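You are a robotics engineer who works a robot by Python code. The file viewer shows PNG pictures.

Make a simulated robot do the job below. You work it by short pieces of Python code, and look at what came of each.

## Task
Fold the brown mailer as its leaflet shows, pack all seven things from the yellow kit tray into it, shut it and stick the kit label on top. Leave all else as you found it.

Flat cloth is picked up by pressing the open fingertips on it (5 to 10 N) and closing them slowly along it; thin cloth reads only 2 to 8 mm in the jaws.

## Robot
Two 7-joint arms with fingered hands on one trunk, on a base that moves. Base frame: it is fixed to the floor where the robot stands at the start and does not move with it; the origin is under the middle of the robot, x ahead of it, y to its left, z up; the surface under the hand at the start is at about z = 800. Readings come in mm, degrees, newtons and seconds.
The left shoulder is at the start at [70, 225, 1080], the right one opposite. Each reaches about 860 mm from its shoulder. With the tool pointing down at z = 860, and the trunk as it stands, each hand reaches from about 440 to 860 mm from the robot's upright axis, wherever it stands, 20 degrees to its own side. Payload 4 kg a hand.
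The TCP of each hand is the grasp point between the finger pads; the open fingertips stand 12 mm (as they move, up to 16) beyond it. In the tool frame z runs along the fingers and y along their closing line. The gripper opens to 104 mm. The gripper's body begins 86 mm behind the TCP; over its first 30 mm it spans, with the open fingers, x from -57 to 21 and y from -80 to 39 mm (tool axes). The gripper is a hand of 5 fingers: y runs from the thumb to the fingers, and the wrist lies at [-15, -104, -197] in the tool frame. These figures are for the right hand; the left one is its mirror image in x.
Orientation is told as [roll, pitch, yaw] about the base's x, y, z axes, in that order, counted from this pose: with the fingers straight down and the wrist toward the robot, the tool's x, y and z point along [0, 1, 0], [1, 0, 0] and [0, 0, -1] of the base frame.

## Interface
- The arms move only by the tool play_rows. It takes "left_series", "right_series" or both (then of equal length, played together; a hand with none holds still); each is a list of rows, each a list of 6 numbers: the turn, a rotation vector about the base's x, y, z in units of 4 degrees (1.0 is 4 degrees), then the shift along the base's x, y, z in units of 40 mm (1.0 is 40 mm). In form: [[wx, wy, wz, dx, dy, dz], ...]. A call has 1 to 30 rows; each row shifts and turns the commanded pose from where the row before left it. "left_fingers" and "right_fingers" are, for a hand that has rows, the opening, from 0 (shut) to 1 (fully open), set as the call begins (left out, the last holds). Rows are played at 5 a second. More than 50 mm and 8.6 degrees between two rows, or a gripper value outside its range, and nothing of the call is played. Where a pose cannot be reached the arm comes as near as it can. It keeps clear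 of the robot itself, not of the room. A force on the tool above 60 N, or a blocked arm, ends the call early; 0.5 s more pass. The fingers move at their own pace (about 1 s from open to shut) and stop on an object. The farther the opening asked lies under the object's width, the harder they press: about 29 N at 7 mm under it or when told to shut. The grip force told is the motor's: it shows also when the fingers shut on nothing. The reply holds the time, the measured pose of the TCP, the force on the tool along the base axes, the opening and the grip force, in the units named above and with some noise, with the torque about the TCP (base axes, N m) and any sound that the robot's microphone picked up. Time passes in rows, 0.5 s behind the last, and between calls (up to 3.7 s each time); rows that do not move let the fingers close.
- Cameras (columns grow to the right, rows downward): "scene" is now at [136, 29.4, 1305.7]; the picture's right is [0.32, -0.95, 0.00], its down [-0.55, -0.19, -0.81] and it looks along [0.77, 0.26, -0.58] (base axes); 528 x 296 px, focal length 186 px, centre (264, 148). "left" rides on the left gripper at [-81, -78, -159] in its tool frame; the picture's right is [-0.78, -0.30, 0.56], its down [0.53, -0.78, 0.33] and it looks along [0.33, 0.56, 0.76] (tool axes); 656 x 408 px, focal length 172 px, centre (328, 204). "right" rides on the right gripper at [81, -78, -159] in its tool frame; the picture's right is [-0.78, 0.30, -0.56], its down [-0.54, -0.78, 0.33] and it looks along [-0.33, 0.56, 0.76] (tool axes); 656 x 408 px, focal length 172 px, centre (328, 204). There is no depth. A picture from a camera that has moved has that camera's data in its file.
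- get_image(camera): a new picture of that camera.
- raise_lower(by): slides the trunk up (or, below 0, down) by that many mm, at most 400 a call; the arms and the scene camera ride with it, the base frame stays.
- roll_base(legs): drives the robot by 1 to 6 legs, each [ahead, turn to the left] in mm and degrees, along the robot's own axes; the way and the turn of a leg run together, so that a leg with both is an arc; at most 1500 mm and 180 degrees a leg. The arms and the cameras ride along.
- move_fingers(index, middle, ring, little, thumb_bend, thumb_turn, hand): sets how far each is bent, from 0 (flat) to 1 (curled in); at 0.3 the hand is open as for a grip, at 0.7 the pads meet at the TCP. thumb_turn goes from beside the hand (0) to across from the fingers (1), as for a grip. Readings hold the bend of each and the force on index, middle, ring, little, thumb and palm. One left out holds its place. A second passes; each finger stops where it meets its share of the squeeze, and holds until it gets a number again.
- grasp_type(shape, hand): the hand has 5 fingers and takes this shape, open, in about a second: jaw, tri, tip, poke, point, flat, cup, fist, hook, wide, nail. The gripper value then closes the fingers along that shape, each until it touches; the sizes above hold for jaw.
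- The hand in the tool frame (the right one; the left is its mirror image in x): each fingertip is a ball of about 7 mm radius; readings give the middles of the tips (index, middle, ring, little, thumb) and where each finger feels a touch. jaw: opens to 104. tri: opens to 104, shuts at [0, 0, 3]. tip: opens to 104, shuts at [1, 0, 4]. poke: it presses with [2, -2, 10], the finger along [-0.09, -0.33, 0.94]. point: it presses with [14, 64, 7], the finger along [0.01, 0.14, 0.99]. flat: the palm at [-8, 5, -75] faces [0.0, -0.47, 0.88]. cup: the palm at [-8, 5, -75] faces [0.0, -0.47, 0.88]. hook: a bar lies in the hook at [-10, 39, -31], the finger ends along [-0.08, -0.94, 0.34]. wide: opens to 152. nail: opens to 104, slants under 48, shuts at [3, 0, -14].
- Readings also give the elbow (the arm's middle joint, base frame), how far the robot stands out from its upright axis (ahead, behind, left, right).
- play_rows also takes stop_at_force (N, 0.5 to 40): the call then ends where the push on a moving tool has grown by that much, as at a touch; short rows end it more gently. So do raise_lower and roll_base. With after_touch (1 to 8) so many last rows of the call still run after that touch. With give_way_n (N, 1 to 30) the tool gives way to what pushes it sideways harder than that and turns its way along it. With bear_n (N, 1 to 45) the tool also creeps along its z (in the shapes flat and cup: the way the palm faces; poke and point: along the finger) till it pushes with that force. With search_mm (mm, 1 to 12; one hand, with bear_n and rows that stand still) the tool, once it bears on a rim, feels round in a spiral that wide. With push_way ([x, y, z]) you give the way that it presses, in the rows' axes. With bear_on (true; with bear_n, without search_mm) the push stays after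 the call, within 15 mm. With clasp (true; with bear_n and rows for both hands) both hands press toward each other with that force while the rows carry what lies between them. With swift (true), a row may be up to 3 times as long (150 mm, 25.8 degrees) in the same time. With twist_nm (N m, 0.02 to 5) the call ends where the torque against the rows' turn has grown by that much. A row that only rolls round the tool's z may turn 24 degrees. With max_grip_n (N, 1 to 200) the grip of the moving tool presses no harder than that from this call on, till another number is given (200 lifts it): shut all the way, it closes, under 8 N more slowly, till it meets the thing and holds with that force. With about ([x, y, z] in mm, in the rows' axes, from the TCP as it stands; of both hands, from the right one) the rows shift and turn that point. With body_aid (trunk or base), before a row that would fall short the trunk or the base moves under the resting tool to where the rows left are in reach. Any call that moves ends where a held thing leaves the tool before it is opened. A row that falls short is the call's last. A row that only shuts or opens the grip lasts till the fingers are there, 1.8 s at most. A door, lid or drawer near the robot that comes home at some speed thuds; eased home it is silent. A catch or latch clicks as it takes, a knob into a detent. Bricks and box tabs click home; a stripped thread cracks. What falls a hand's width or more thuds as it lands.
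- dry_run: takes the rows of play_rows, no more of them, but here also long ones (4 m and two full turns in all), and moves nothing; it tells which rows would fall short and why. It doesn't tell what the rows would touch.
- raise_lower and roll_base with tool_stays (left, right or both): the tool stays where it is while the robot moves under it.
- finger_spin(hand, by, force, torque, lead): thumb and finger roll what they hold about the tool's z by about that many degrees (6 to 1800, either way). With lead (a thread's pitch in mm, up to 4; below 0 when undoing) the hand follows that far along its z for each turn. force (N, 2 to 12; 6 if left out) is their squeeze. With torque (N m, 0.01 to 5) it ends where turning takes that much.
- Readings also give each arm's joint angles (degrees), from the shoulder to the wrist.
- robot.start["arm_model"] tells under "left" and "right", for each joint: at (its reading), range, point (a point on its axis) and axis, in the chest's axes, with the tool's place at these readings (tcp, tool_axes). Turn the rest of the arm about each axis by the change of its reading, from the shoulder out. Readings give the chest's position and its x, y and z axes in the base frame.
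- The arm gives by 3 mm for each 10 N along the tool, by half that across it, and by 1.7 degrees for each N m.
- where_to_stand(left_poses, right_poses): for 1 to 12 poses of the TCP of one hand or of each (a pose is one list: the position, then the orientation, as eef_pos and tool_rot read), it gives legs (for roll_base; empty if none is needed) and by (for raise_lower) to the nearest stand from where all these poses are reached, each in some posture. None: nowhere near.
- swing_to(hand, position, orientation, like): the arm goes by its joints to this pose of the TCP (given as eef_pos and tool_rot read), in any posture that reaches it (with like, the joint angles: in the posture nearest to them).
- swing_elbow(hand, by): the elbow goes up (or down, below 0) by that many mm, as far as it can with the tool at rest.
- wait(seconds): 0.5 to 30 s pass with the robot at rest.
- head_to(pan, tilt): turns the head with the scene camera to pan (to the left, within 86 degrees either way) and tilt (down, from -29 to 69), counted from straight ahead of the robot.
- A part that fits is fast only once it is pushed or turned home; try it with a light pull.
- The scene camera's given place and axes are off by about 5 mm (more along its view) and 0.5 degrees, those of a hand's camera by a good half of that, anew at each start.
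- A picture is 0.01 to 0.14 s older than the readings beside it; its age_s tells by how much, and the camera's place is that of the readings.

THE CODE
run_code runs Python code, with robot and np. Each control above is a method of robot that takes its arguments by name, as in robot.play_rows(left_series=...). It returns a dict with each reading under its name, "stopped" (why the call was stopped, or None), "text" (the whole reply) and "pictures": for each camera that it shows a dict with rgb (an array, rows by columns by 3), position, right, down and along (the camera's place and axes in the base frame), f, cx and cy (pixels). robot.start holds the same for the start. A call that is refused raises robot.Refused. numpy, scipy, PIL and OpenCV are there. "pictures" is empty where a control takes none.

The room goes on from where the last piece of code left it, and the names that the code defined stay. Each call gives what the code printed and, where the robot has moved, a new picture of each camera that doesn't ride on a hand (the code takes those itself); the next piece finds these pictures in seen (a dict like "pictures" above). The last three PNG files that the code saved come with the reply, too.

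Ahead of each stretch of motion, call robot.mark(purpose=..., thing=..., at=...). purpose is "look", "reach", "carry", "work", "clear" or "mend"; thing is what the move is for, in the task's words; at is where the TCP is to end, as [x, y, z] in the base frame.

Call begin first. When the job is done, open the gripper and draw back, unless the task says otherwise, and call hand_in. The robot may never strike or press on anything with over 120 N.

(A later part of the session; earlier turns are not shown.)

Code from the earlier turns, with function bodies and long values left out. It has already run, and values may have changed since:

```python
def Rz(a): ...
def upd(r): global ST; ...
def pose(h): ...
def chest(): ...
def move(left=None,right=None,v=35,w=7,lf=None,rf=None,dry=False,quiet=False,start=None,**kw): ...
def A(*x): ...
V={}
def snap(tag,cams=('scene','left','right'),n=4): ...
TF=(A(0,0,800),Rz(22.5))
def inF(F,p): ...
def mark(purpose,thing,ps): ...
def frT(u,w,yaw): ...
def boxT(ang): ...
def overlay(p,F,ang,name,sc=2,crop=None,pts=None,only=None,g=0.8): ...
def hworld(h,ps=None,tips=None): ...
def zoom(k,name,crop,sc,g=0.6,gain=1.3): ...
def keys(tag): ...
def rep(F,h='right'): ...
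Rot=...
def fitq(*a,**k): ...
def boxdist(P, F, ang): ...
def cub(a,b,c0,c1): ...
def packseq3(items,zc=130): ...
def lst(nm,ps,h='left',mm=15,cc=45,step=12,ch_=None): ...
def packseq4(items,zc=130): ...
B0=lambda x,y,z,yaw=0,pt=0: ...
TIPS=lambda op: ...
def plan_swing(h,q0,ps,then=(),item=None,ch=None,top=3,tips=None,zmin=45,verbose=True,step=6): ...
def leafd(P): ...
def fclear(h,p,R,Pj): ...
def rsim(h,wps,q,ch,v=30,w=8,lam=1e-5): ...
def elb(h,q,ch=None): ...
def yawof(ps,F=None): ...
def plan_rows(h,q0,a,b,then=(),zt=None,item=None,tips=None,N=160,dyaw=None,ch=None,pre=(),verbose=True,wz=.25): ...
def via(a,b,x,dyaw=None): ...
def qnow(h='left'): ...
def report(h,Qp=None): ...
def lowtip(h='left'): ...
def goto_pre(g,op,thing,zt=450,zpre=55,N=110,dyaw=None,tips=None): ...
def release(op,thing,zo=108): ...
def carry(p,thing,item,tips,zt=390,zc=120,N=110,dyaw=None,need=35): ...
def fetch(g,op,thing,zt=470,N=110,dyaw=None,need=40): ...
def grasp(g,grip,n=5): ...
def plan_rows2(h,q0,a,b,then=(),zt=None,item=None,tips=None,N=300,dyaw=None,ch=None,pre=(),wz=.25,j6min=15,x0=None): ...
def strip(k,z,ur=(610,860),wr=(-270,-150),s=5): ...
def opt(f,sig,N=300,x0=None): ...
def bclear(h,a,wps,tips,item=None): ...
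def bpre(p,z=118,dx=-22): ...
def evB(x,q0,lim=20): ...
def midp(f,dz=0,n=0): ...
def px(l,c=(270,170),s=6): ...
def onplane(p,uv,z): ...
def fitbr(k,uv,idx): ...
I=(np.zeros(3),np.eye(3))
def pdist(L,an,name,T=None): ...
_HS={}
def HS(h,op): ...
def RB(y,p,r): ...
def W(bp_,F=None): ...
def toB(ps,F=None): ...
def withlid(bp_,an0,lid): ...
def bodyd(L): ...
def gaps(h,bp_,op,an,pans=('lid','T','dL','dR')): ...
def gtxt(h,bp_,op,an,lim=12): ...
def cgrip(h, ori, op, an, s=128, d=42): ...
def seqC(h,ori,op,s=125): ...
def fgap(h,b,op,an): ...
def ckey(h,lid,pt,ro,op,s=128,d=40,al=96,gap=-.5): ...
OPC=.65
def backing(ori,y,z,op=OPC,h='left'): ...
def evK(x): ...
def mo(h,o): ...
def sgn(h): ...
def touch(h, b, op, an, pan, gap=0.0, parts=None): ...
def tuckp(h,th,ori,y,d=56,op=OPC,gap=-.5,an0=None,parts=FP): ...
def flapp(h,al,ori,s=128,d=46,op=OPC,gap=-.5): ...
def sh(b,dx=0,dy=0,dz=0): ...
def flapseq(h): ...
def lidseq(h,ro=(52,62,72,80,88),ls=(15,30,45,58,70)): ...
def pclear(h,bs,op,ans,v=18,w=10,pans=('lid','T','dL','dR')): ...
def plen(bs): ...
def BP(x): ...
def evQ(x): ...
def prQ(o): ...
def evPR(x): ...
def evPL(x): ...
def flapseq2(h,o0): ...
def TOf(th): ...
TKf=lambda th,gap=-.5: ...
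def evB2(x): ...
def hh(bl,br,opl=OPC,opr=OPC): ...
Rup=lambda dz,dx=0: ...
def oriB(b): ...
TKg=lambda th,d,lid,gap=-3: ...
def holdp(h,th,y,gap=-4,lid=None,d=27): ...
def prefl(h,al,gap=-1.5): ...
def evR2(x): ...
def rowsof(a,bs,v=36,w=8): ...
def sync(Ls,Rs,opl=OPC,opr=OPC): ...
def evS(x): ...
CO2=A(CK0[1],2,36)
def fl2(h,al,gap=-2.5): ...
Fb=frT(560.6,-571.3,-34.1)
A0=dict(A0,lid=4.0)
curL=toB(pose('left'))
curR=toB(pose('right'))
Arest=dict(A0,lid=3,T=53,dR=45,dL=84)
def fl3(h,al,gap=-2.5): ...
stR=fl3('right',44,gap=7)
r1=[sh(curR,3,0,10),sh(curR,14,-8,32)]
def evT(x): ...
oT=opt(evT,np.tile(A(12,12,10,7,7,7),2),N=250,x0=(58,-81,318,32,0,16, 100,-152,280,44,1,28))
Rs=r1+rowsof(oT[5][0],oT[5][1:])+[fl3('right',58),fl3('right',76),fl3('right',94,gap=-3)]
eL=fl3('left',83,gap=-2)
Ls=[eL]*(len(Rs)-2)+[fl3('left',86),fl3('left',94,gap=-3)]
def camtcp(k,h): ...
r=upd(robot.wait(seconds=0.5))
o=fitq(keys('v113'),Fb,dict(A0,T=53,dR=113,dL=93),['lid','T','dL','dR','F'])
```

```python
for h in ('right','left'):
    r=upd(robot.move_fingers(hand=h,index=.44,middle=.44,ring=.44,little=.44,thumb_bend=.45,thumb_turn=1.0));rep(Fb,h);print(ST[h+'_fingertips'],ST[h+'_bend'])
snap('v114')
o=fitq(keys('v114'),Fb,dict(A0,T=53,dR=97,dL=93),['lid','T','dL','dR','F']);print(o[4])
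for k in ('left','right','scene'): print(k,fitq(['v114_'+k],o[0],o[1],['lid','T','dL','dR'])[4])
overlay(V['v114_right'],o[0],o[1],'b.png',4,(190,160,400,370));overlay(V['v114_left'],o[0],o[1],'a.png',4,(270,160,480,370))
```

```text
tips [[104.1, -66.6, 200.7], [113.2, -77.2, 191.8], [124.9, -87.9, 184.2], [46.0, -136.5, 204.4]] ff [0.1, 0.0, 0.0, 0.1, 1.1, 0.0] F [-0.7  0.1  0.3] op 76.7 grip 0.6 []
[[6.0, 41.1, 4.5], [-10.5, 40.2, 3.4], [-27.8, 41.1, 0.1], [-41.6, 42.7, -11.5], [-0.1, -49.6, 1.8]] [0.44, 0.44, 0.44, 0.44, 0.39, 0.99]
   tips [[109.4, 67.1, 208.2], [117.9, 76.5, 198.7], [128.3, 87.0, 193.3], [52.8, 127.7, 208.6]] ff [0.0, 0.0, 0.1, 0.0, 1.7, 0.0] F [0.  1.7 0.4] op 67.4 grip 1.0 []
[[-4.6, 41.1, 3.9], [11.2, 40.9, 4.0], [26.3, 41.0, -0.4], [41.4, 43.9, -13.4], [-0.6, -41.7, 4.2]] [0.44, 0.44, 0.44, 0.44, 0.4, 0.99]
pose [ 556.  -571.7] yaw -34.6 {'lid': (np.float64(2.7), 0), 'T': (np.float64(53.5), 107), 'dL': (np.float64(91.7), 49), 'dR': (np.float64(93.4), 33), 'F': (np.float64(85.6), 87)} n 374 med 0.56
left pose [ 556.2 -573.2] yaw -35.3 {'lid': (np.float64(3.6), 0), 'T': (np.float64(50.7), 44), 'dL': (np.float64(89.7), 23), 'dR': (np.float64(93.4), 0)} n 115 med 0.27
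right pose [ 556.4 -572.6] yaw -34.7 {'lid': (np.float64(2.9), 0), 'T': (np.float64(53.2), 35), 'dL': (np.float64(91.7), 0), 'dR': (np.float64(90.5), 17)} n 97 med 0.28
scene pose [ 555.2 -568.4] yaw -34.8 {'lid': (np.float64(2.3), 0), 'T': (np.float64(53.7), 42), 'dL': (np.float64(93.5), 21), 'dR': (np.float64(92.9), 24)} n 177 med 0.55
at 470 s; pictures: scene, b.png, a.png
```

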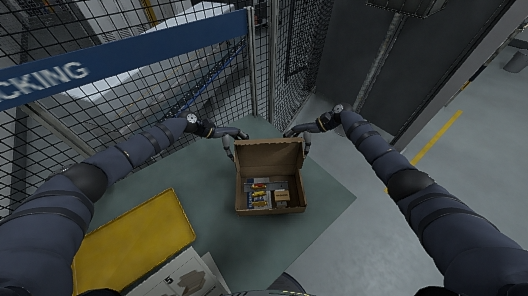

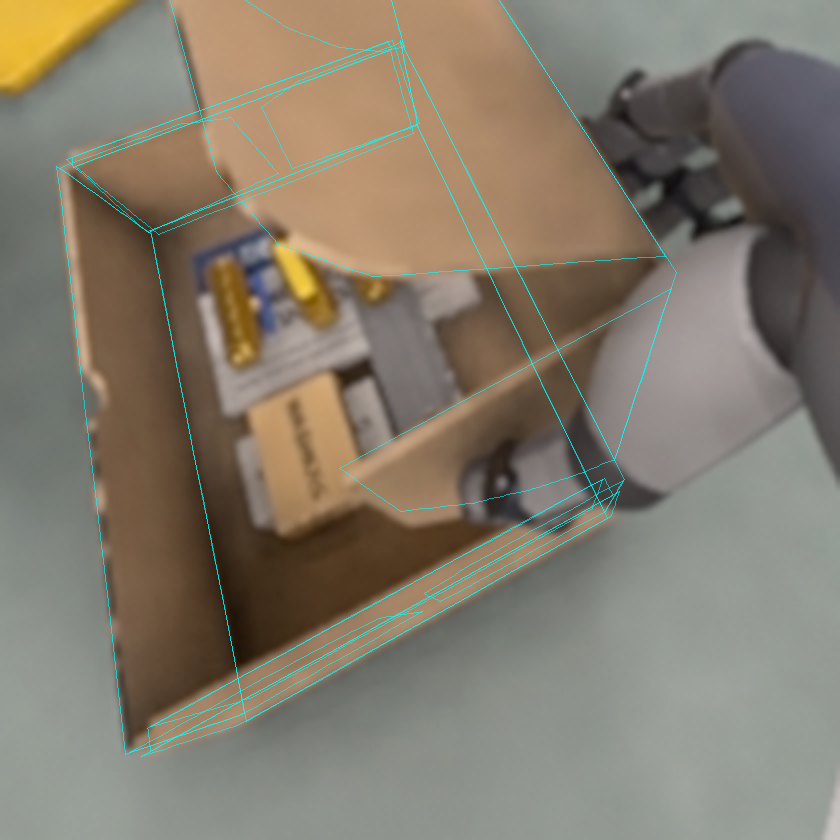

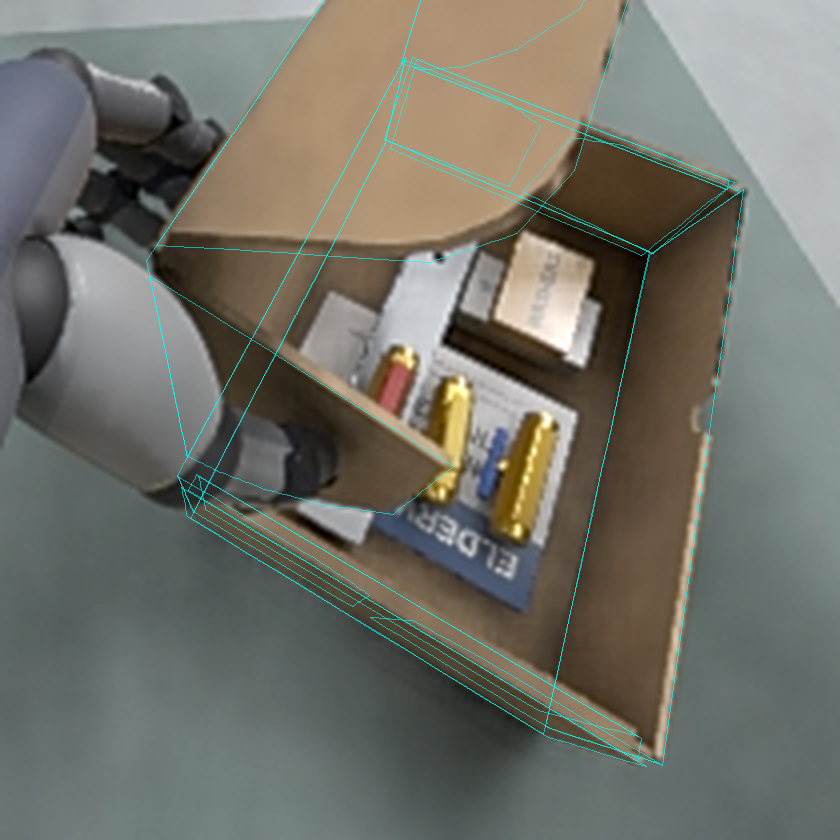

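```python
Fb=frT(556.1,-572.3,-34.8);A0=dict(A0,lid=3.0,F=85.5)
def tipsB(h,b=None):
    b=b or toB(pose(h));return b[0]+np.array(ST[h+'_fingertips'])@b[1].T
def sethand(h,key):
    n,C,r=hworld(h,I,np.array(ST[h+'_fingertips'])*(A(1,1,1) if h=='right' else A(-1,1,1)));_HS[(h,key)]=(np.array(n),C,np.array(r))
Rl,tl=boxT(A0)['lid'];BASE={}
for h in ('left','right'):
    sethand(h,7);b=toB(pose(h));T=tipsB(h);Q=(T-tl)@Rl
    print(h,'lid frame tips (s,y,depth)',np.round(Q[[0,1,4]]-A(175,0,0),1),np.round(HS(h,7)[1][HS(h,7)[0]=='th'][-1]))
    th=T[4]-A(0,sgn(h)*2.5,0);gap=-Q[0,2]-7.8;ang=-sgn(h)*np.degrees(gap/abs(T[0,1]-T[4,1]))
    R=Rz(ang);b=(th+R@(b[0]-T[4]),R@b[1]);BASE[h]=b;print('  gap',round(gap,1),np.round((tipsB(h,b)[0]-tl)@Rl,1))
def lidkey(h,lid,psi,ds=0):
    b=BASE[h];T=tipsB(h,b);ax=T[0]-T[4];ax/=np.linalg.norm(ax);R=Rot.from_rotvec(ax*np.radians(psi)*(-sgn(h))).as_matrix()
    b=(T[4]+R@(b[0]-T[4])+Rl[:,0]*ds,R@b[1]);return withlid(b,A0,lid)
KEY=[(8,2,-1),(16,8,-3),(24,15,-4),(31,21,-4),(38,27,-3),(45,32,-1),(52,37,1),(58,41,3)]
SEQ={h:[lidkey(h,*k) for k in KEY] for h in ('left','right')}
for h in SEQ:
    for b,k in zip(SEQ[h],KEY): print(h,k,np.round(b[0]),oriB(b),gtxt(h,b,7,dict(A0,lid=k[0],T=53,dL=95,dR=95),12))
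    print(rsim(h,[pose(h)]+[W(b) for b in SEQ[h]],qnow(h),chest())[:3])
```

```text
left lid frame tips (s,y,depth) [[123.6  71.8 -12.7]
 [114.3  81.3 -21.3]
 [123.  131.7  44.7]] [ -1. -42.   4.]
  gap 4.9 [298.5  64.9  -7.6]
right lid frame tips (s,y,depth) [[ 115.3  -63.6   -9.2]
 [ 107.2  -72.5  -19. ]
 [ 119.8 -132.9   49.6]] [  1. -51.   2.]
  gap 1.4 [290.3 -59.9  -7.8]
left (8, 2, -1) [ 73. 100. 207.] [-49.  -1. -35.] th/dL:-3 idx/lid:-1 mid/lid:8 thP/lid:9 thP/dL:10
left (16, 8, -3) [ 57. 100. 200.] [-49.  -6. -35.] th/dL:-3 idx/lid:-1 mid/lid:8 thP/lid:12 thP/dL:12
left (24, 15, -4) [ 42. 100. 192.] [-51. -11. -35.] th/dL:-3 idx/lid:-1 mid/lid:6
left (31, 21, -4) [ 30. 100. 184.] [-52. -15. -36.] th/dL:-3 idx/lid:-1 mid/lid:5
left (38, 27, -3) [ 18. 100. 176.] [-54. -19. -36.] th/dL:-3 idx/lid:-1 mid/lid:4
left (45, 32, -1) [  6. 100. 167.] [-56. -23. -35.] th/dL:-3 idx/lid:-1 mid/lid:3 ring/lid:11
left (52, 37, 1) [ -4. 100. 156.] [-59. -27. -33.] th/dL:-3 idx/lid:-1 mid/lid:2 ring/lid:9
left (58, 41, 3) [-13. 100. 146.] [-62. -29. -31.] th/dL:-3 idx/lid:-1 mid/lid:2 ring/lid:7
(np.float64(34.078104993813014), np.float64(93.881299695161), np.float64(46.71701547604678))
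right (8, 2, -1) [ 75. -94. 200.] [48.  0. 35.] th/dR:-1 idx/lid:-1 thP/lid:2 thP/dR:4 thP/T:6 mid/lid:9
right (16, 8, -3) [ 60. -94. 194.] [48. -5. 35.] th/dR:-1 idx/lid:-1 thP/lid:7 thP/dR:7 mid/lid:8 thP/T:11
right (24, 15, -4) [ 45. -94. 186.] [ 49. -10.  36.] th/dR:-1 idx/lid:-1 mid/lid:7 thP/dR:11 thP/lid:11
right (31, 21, -4) [ 34. -94. 178.] [ 50. -14.  36.] th/dR:-1 idx/lid:-1 mid/lid:6
right (38, 27, -3) [ 22. -94. 170.] [ 52. -18.  37.] th/dR:-1 idx/lid:-1 mid/lid:5
right (45, 32, -1) [ 11. -94. 162.] [ 54. -22.  36.] th/dR:-1 idx/lid:-1 mid/lid:4 ring/lid:11
right (52, 37, 1) [  1. -94. 152.] [ 56. -26.  35.] th/dR:-1 idx/lid:-1 mid/lid:3 ring/lid:9
right (58, 41, 3) [ -7. -93. 142.] [ 59. -29.  33.] th/dR:-1 idx/lid:-1 mid/lid:3 ring/lid:8
(np.float64(39.04800617034506), np.float64(372.22460210318565), np.float64(70.47048260168785))
at 470 s; pictures: none, as the robot has not moved
```

```python
mark('work',"mailer's lid: swing it down with the dust flaps inside",W(SEQ['left'][-1]))
r=move(left=[(*W(b),1) for b in SEQ['left'][:5]],right=[(*W(b),1) for b in SEQ['right'][:5]],quiet=True)
rep(Fb,'left');rep(Fb,'right');print(r['stopped'])
snap('v115')
o=fitq(keys('v115'),Fb,dict(A0,lid=37,T=53,dR=95,dL=95),['lid','T','dL','dR','F']);print(o[4])
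overlay(V['v115_right'],o[0],o[1],'b.png',3,(160,120,440,400));overlay(V['v115_left'],o[0],o[1],'a.png',3,(230,120,510,400));zoom('v115_scene','c.png',(200,100,360,230),6)
```

```text
tips [[89.8, 64.3, 204.6], [99.7, 72.5, 195.5], [111.3, 82.0, 190.5], [36.8, 131.8, 198.1]] ff [0.6, 0.0, 0.1, 0.1, 1.9, 0.0] F [0.  1.2 1. ] op 70.9 grip 1.6 ['stopped in row 3 (right hand): the held thing left the tool; the commanded pose is now the measured one']
   tips [[91.4, -57.8, 198.3], [101.8, -68.4, 189.5], [114.6, -78.1, 182.3], [36.1, -131.7, 192.5]] ff [0.1, 0.0, 0.0, 0.1, 1.2, 0.0] F [ 0.8 -1.7  0.1] op 77.5 grip 0.2 ['stopped in row 3 (right hand): the held thing left the tool; the commanded pose is now the measured one']
stopped in row 3 (right hand): the held thing left the tool; the commanded pose is now the measured one
pose [ 554.1 -570.8] yaw -34.3 {'lid': (np.float64(35.7), 0), 'T': (np.float64(53.6), 36), 'dL': (np.float64(97.4), 17), 'dR': (np.float64(98.5), 16), 'F': (np.float64(86.1), 53)} n 185 med 0.74
at 471 s; pictures: scene, b.png, a.png, c.png
```

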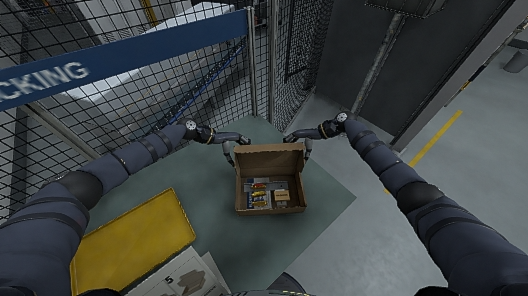

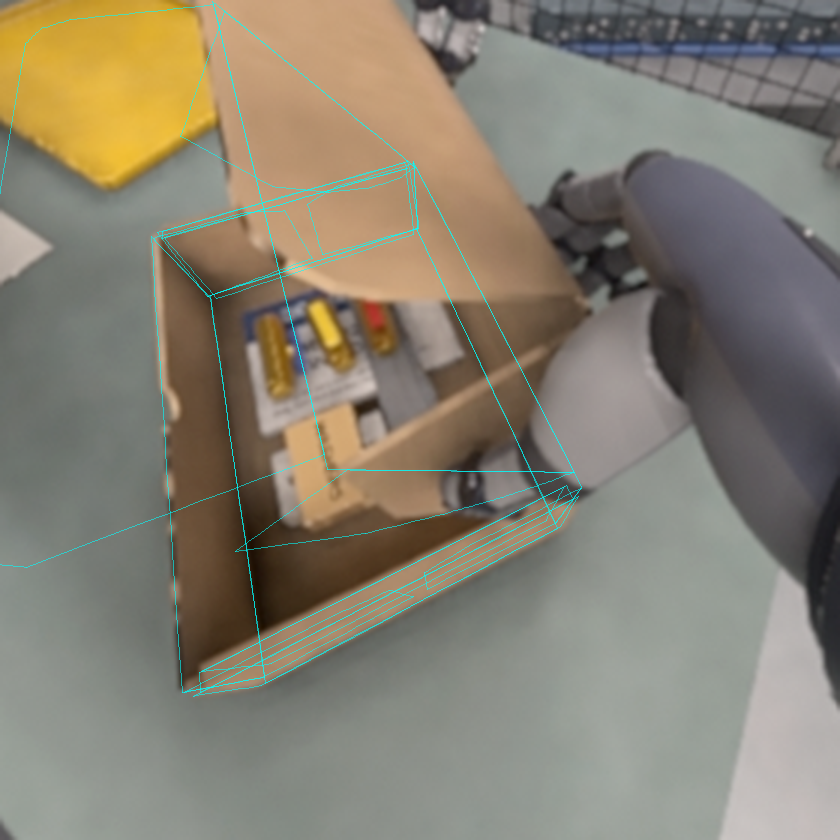

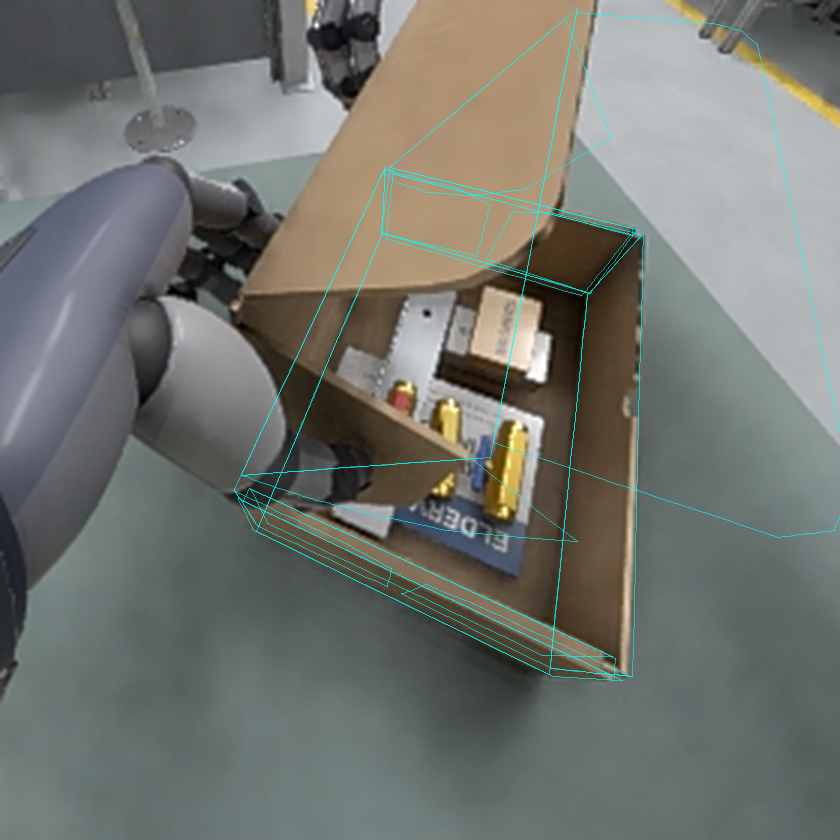

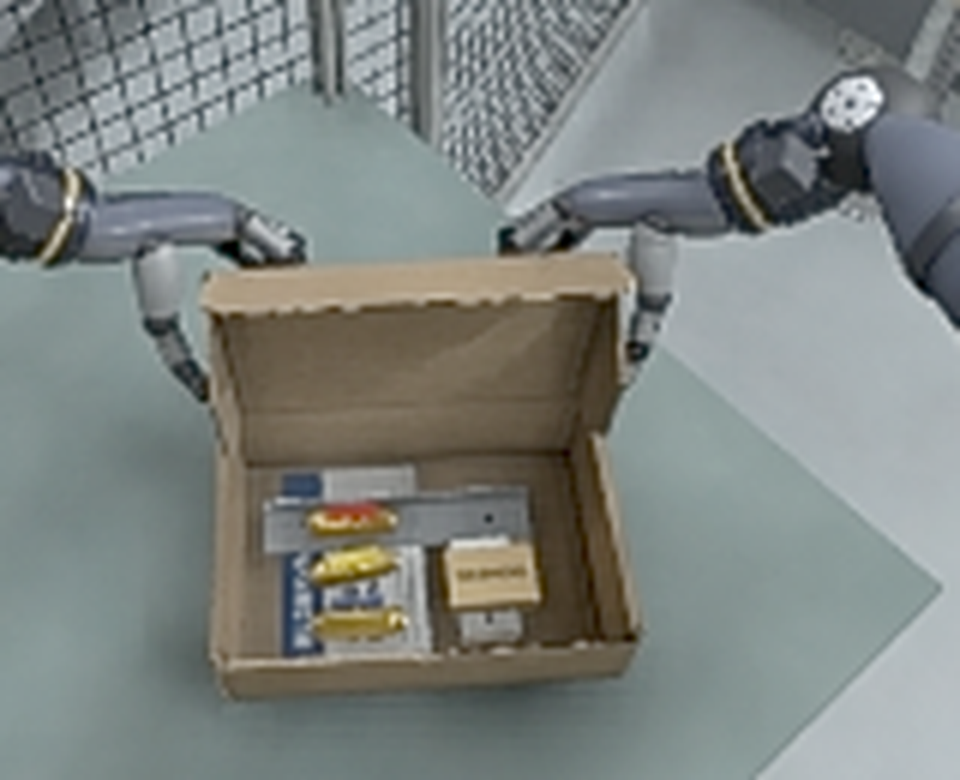

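```python
o=fitq(keys('v115'),Fb,dict(A0,lid=11,T=53,dR=92,dL=92),['lid','T','dL','dR','F']);print(o[4])
for k in ('left','right'): print(k,fitq(['v115_'+k],o[0],o[1],['lid','T','dL','dR'])[4],ST[k+'_fingertips'])
Fo=Fb;Fb=frT(*[(a+b)/2 for a,b in zip((556.1,-572.3,-34.8),[float(x) for x in o[4].replace('[',' ').replace(']',' ').split()[1:3]]+[float(o[4].split('yaw')[1].split()[0])])])
print(np.round(inF(TF,Fb[0]),1))
def inw(h,b,d): return sh(b,0,-sgn(h)*d,0)
S={h:[inw(h,b,1.5) for b in SEQ[h][1:5]] for h in SEQ}
r=move(left=[(*W(b),1) for b in S['left']],right=[(*W(b),1) for b in S['right']],quiet=True)
rep(Fb,'left');rep(Fb,'right');print(r['stopped'])
snap('v116')
Tq=tipsB('left')[0];lg=np.degrees(np.arctan2(97-Tq[0],Tq[2]-85)+np.arcsin(7/123))+4
o=fitq(keys('v116'),Fb,dict(A0,lid=lg,T=53,dR=94,dL=94),['lid','T','dL','dR','F']);print(lg,o[4])
overlay(V['v116_right'],o[0],o[1],'b.png',3,(160,120,440,400));overlay(V['v116_left'],o[0],o[1],'a.png',3,(230,120,510,400));zoom('v116_scene','c.png',(200,100,360,230),6)
```

```text
pose [ 553.2 -570.5] yaw -35.2 {'lid': (np.float64(10.9), 0), 'T': (np.float64(47.7), 121), 'dL': (np.float64(90.7), 48), 'dR': (np.float64(95.0), 25), 'F': (np.float64(88.2), 86)} n 353 med 0.50
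left pose [ 553.1 -571.3] yaw -35.2 {'lid': (np.float64(10.9), 0), 'T': (np.float64(48.3), 43), 'dL': (np.float64(90.1), 22), 'dR': (np.float64(95.0), 0)} n 115 med 0.29 [[-4.6, 41.1, 3.9], [11.2, 40.9, 4.0], [26.3, 41.0, -0.4], [41.4, 43.9, -13.4], [-0.3, -44.9, 2.8]]
right pose [ 552.6 -570.4] yaw -35.1 {'lid': (np.float64(10.7), 0), 'T': (np.float64(48.0), 35), 'dL': (np.float64(90.7), 0), 'dR': (np.float64(92.0), 20)} n 96 med 0.53 [[6.6, 41.6, 4.7], [-10.5, 40.2, 3.4], [-27.8, 41.1, 0.1], [-41.6, 42.7, -11.5], [-0.8, -50.6, 1.9]]
[ 554.6 -571.4    0. ]
   tips [[88.5, 64.5, 207.1], [99.9, 74.1, 196.9], [111.4, 83.6, 192.0], [36.8, 133.4, 199.1]] ff [0.0, 0.0, 0.1, 0.0, 2.2, 0.1] F [-0.   1.9  1.3] op 71.6 grip 1.0 ['stopped in row 2 (right hand): the held thing left the tool; the commanded pose is now the measured one']
   tips [[89.9, -59.1, 200.2], [101.0, -67.7, 191.1], [113.8, -77.4, 183.9], [31.3, -129.8, 196.7]] ff [0.1, 0.1, 0.0, 0.1, 1.5, 0.0] F [-0.7 -2.  -0.1] op 77.0 grip 0.7 ['stopped in row 2 (right hand): the held thing left the tool; the commanded pose is now the measured one']
stopped in row 2 (right hand): the held thing left the tool; the commanded pose is now the measured one
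11.265305371087996 pose [ 555.1 -570.8] yaw -35.2 {'lid': (np.float64(11.6), 0), 'T': (np.float64(48.4), 116), 'dL': (np.float64(90.5), 41), 'dR': (np.float64(96.8), 37), 'F': (np.float64(87.5), 92)} n 363 med 0.56
at 472 s; pictures: scene, b.png, a.png, c.png
```

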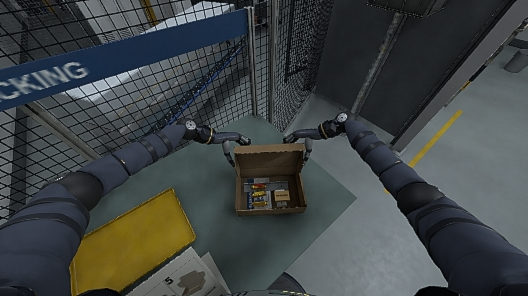

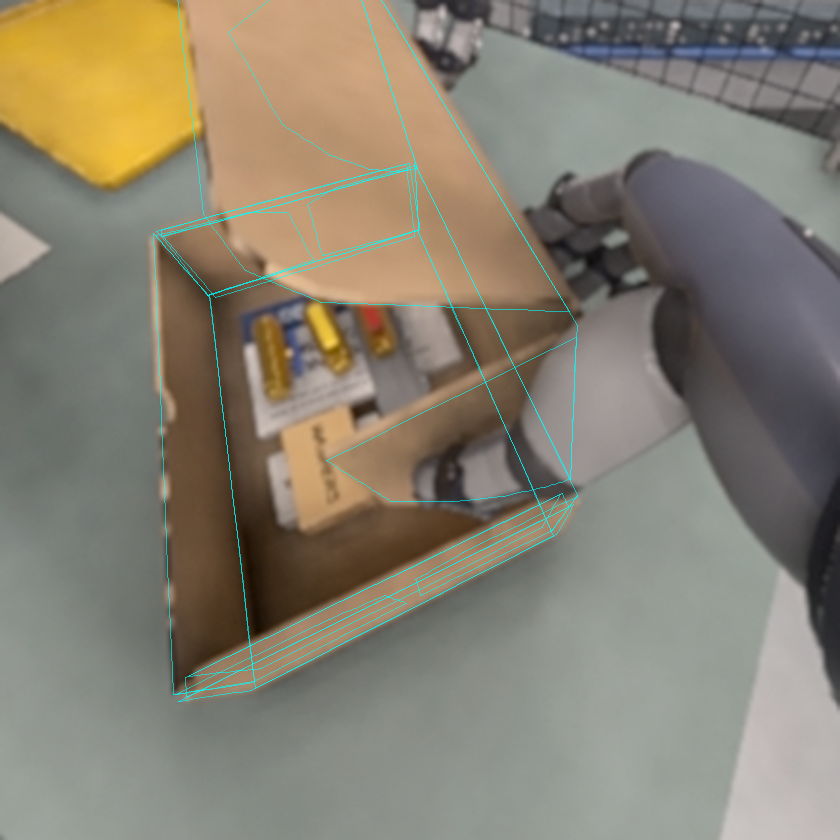

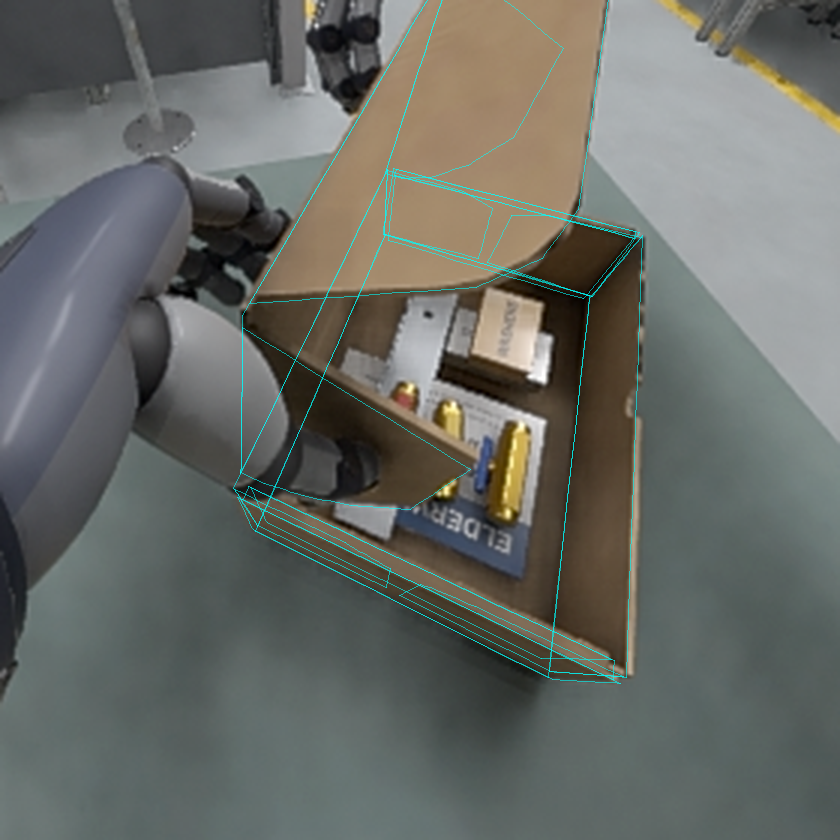

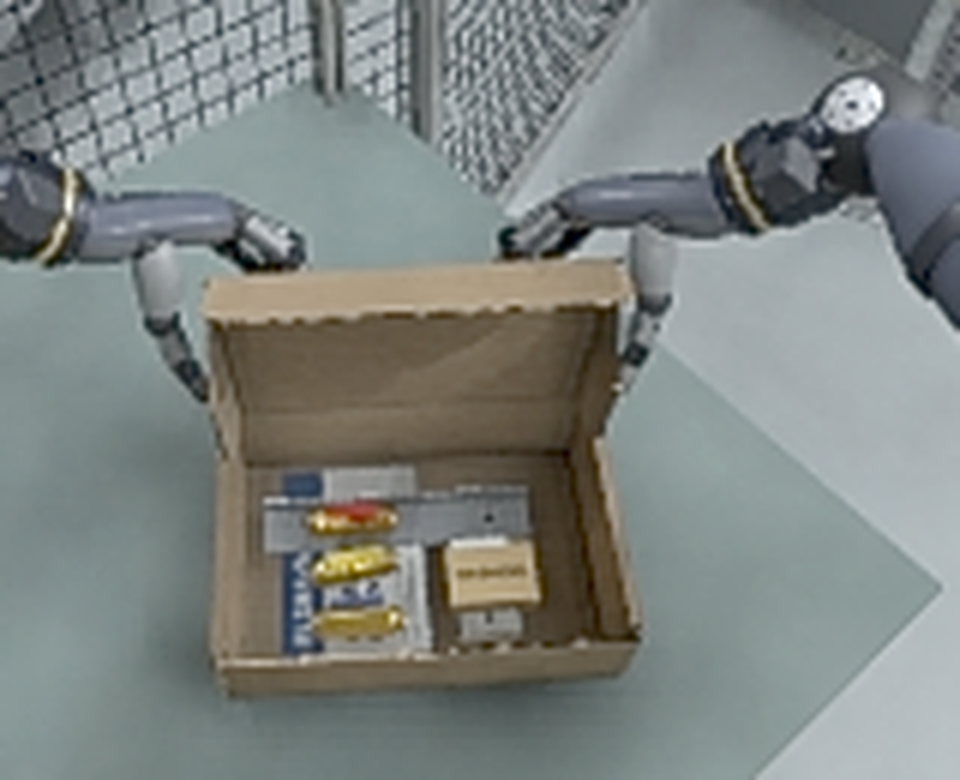

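```python
Fb=frT(554.2,-570.8,-35.2);A0=dict(A0,lid=11.2,F=87,T=50)
Rl,tl=boxT(A0)['lid'];BASE={};TP_={}
for h in ('left','right'):
    b=toB(pose(h));Tt=np.array(ST[h+'_fingertips'])
    T=b[0]+Tt@b[1].T;print(h,np.round(((T-tl)@Rl)[[0,4]]-A(175,0,0),1))
    th=T[4]-A(0,sgn(h)*(3.0 if h=='left' else 0.),0)
    if h=='right': Tt=TIPS(.8)+A(0,0,0);Tt[4,1]-=2
    n,C,r=hworld(h,I,Tt*(A(1,1,1) if h=='right' else A(-1,1,1)));_HS[(h,7)]=(np.array(n),C,np.array(r));TP_[h]=Tt
    b=(th-b[1]@Tt[4],b[1]);T=b[0]+Tt@b[1].T;Q=(T-tl)@Rl
    gap=-Q[0,2]-7.3-(0 if h=='left' else 13);ang=-sgn(h)*np.radians(np.degrees(gap/abs(T[0,1]-T[4,1])))
    R=Rot.from_rotvec(Rl[:,0]*ang).as_matrix();b=(th+R@(b[0]-th),R@b[1]);BASE[h]=b;print('  gap',round(gap,1),np.round((b[0]+Tt@b[1].T-tl)@Rl,1)[[0,4]])
def lidkey(h,lid,psi,ds=0,lead=0):
    b=BASE[h];T=b[0]+TP_[h]@b[1].T;ax=T[0]-T[4];ax/=np.linalg.norm(ax);R=Rot.from_rotvec(ax*np.radians(psi)*(-sgn(h))).as_matrix()
    R=Rot.from_rotvec(Rl[:,0]*(-sgn(h)*lead/66)).as_matrix()@R
    b=(T[4]+R@(b[0]-T[4])+Rl[:,0]*ds,R@b[1]);return withlid(b,A0,lid)
KEY=[(14,2,-.5,1),(21,8,-2,2),(28,14,-3,3),(35,20,-3,3.5),(42,25,-2,4),(49,30,0,4.5),(56,35,2,5)]
SEQ={h:[lidkey(h,k[0],k[1],k[2],k[3] if h=='left' else 0) for k in KEY] for h in ('left','right')}
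for h in SEQ:
    for b,k in list(zip(SEQ[h],KEY))[::3]: print(h,k,np.round(b[0]),oriB(b),gtxt(h,b,7,dict(A0,lid=k[0],T=50,dL=95,dR=95),14))
    print(rsim(h,[pose(h)]+[W(b) for b in SEQ[h]],qnow(h),chest())[:3])
def look(tag,an,free=('lid','T','dL','dR','F'),pics=True):
    snap(tag);o=fitq(keys(tag),Fb,an,list(free));print(o[4])
    if pics: overlay(V[tag+'_right'],o[0],o[1],'b.png',3,(130,100,450,408));overlay(V[tag+'_left'],o[0],o[1],'a.png',3,(220,100,540,408));zoom(tag+'_scene','c.png',(200,110,360,240),6)
    return o
def lidfrom(h='left'):
    Tq=tipsB(h)[0];return float(np.degrees(np.arctan2(97-Tq[0],Tq[2]-85)+np.arcsin(7/np.hypot(97-Tq[0],Tq[2]-85)))+4)
r=move(left=[(*W(b),1) for b in SEQ['left'][:4]],right=[(*W(b),1) for b in SEQ['right'][:4]],rf=.8,quiet=True)
rep(Fb,'left');rep(Fb,'right');print(r['stopped'],lidfrom())
o=look('v117',dict(A0,lid=lidfrom(),dL=93,dR=95))
```

```text
left [[122.4  64.6  -7.5]
 [120.9 133.3  45. ]]
  gap 0.2 [[297.4  61.5  -7.3]
 [295.9 130.3  45. ]]
right [[ 115.2  -59.    -8.5]
 [ 119.1 -129.9   49.9]]
  gap -8.0 [[ 293.3  -57.7  -20. ]
 [ 294.1 -129.9   49.9]]
left (14, 2, -0.5, 1) [ 62.  97. 202.] [-50.  -5. -34.] idx/lid:-2 th/dL:-2 mid/lid:8 thP/lid:10 thP/dL:10 thP/T:13
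left (35, 20, -3, 3.5) [ 23.  96. 177.] [-56. -16. -35.] idx/lid:-5 th/dL:-2 mid/lid:2 ring/lid:11
left (56, 35, 2, 5) [ -9.  95. 146.] [-64. -25. -30.] idx/lid:-6 mid/lid:-3 th/dL:-2 ring/lid:3
(np.float64(37.8982296023857), np.float64(107.66374139468502), np.float64(48.63131774109732))
right (14, 2, -0.5, 1) [ 65. -96. 200.] [43. -5. 35.] th/dR:-2 thP/lid:9 thP/dR:9 idx/lid:12 thP/T:13
right (35, 20, -3, 3.5) [ 28. -96. 177.] [ 47. -19.  38.] th/dR:-2 idx/lid:12
right (56, 35, 2, 5) [ -4. -95. 149.] [ 55. -32.  35.] th/dR:-2 idx/lid:12 mid/lid:14
(np.float64(40.74496624272011), np.float64(375.9068715810623), np.float64(65.76187378973638))
   tips [[38.7, 60.2, 191.1], [52.8, 65.1, 182.1], [65.9, 72.3, 177.5], [-4.0, 130.2, 165.4]] ff [3.1, 0.0, 0.1, 0.1, 2.4, 0.0] F [1.1 3.7 3.4] op 71.6 grip 3.1 []
   tips [[53.4, -57.7, 194.2], [65.4, -65.1, 183.3], [78.7, -73.6, 177.4], [-4.5, -129.9, 158.8]] ff [0.0, 0.0, 0.0, 0.0, 1.6, 0.0] F [-0.6 -1.2  0.3] op 83.1 grip 0.0 []
None 36.07495467517541
pose [ 556.4 -571.7] yaw -35.8 {'lid': (np.float64(36.7), 0), 'T': (np.float64(43.7), 113), 'dL': (np.float64(92.8), 13), 'dR': (np.float64(98.2), 11), 'F': (np.float64(86.4), 71)} n 303 med 0.59
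at 473 s; pictures: scene, b.png, a.png, c.png
```

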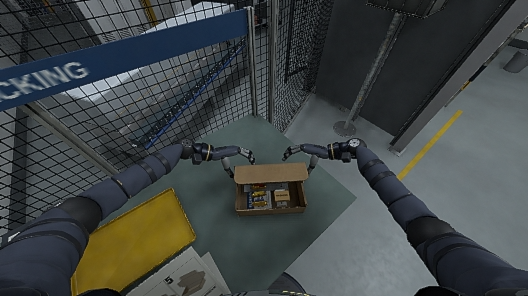

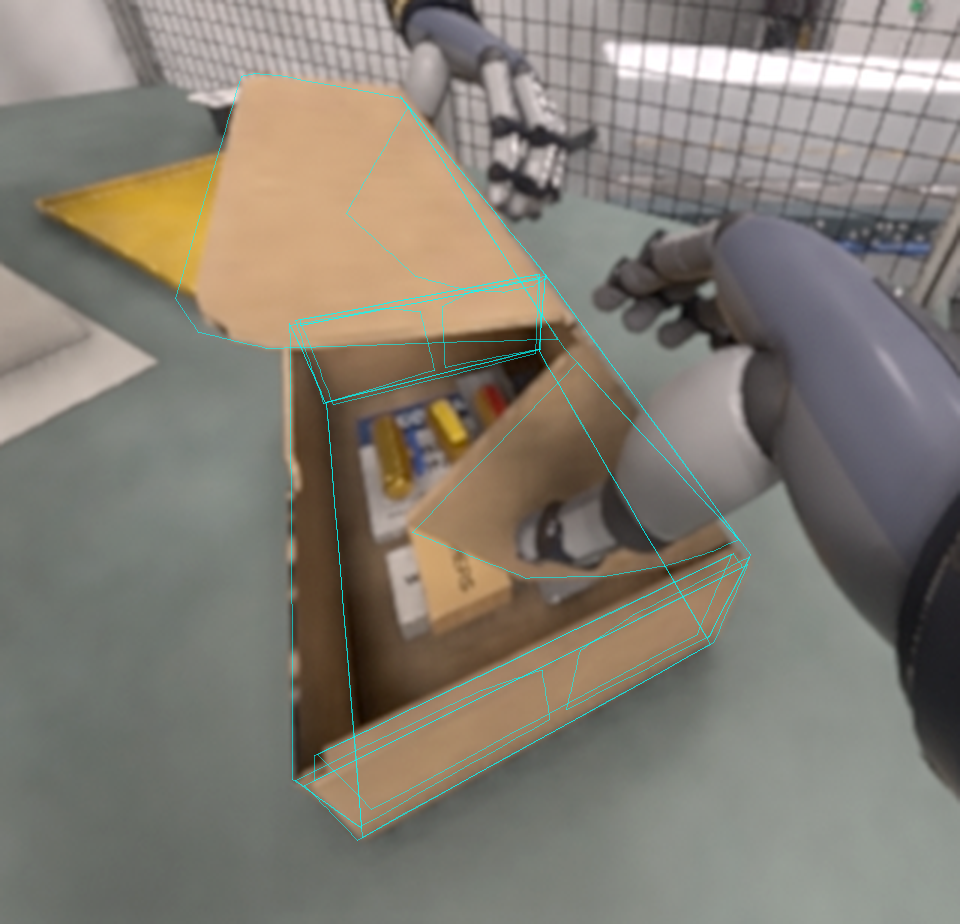

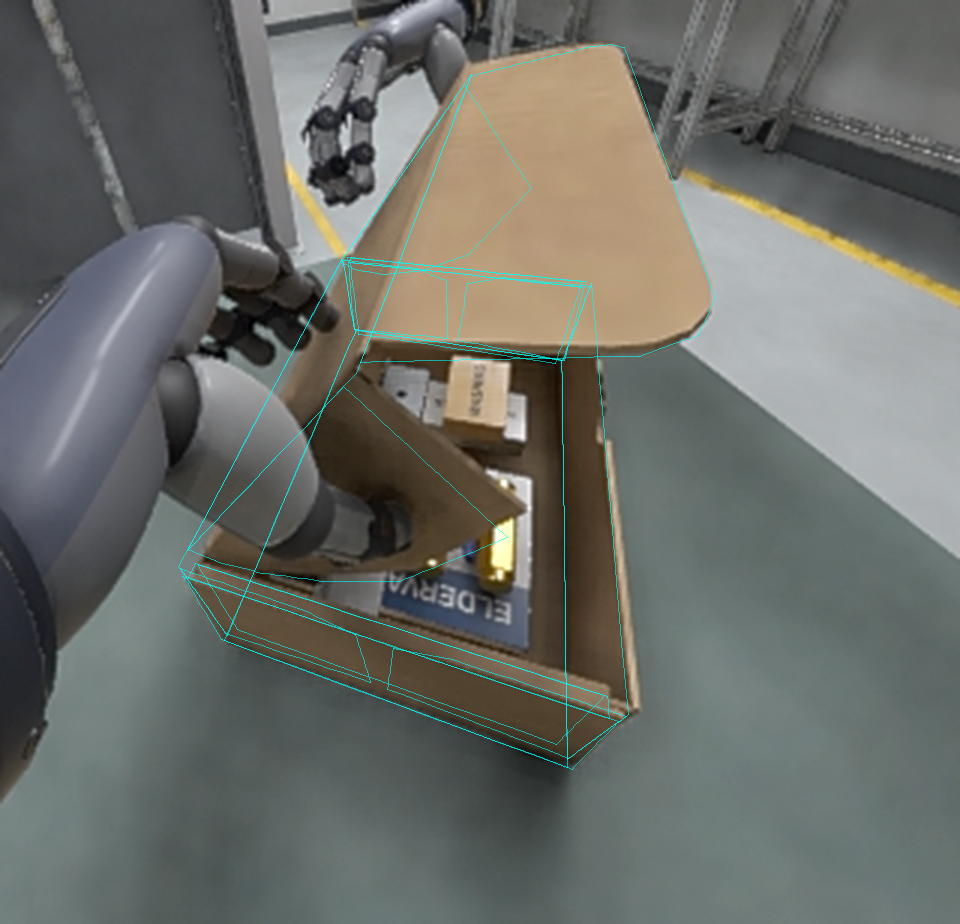

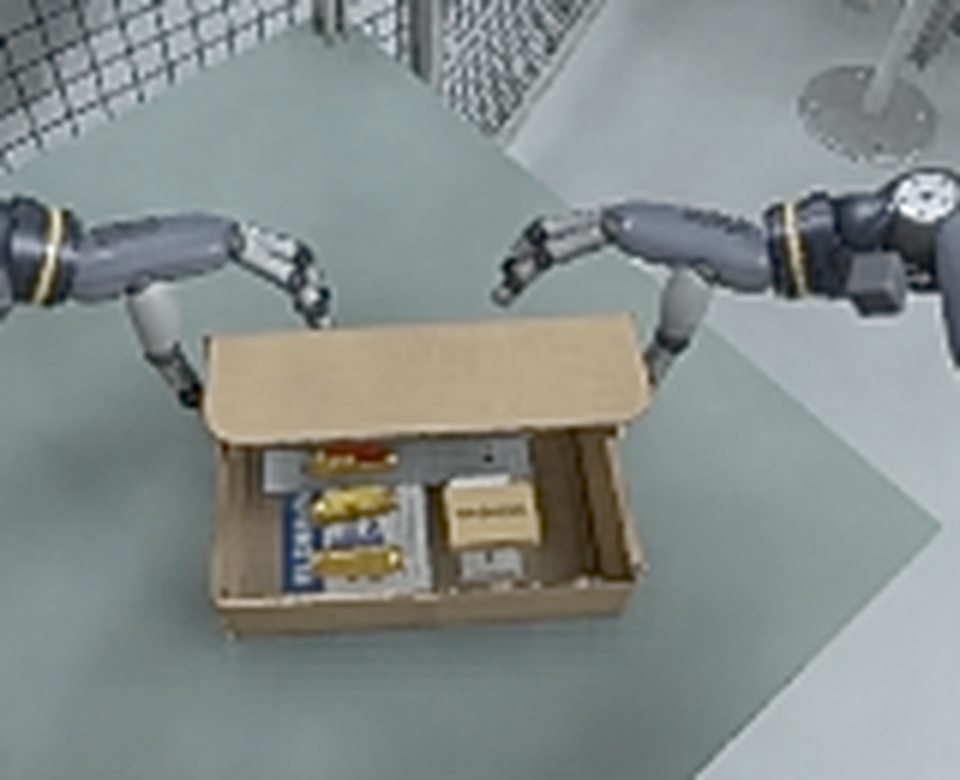

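```python
r=move(left=[(*W(b),1) for b in SEQ['left'][4:]],right=[(*W(b),1) for b in SEQ['right'][4:]],quiet=True)
rep(Fb,'left');rep(Fb,'right');print(r['stopped'],lidfrom(),np.round(qnow()),np.round(qnow('right')))
Fb=frT(555,-571.2,-35.4)
o=look('v118',dict(A0,lid=lidfrom(),T=46,dL=96,dR=98))
```

```text
tips [[4.7, 59.0, 160.7], [18.8, 61.9, 154.1], [33.2, 67.1, 150.8], [-25.5, 130.9, 123.2]] ff [4.7, 0.1, 0.0, 0.0, 1.9, 0.0] F [3.5 2.1 2.1] op 71.7 grip 2.9 []
   tips [[14.1, -56.5, 173.4], [28.6, -60.9, 164.0], [43.7, -67.1, 159.6], [-28.1, -127.4, 119.1]] ff [0.0, 0.0, 0.1, 0.1, 1.6, 0.0] F [ 0.6 -2.5 -1. ] op 82.1 grip 0.1 []
None 57.99830379596357 [ 34.  36. -58.  72. 127. -53. -68.] [ 23.  25. -26.  61. 112. -74. -71.]
pose [ 554.7 -571.8] yaw -35.9 {'lid': (np.float64(59.0), 0), 'T': (np.float64(43.4), 93), 'dL': (np.float64(95.0), 8), 'dR': (np.float64(97.0), 7), 'F': (np.float64(86.6), 37)} n 222 med 0.53
at 474 s; pictures: scene, b.png, a.png, c.png
```

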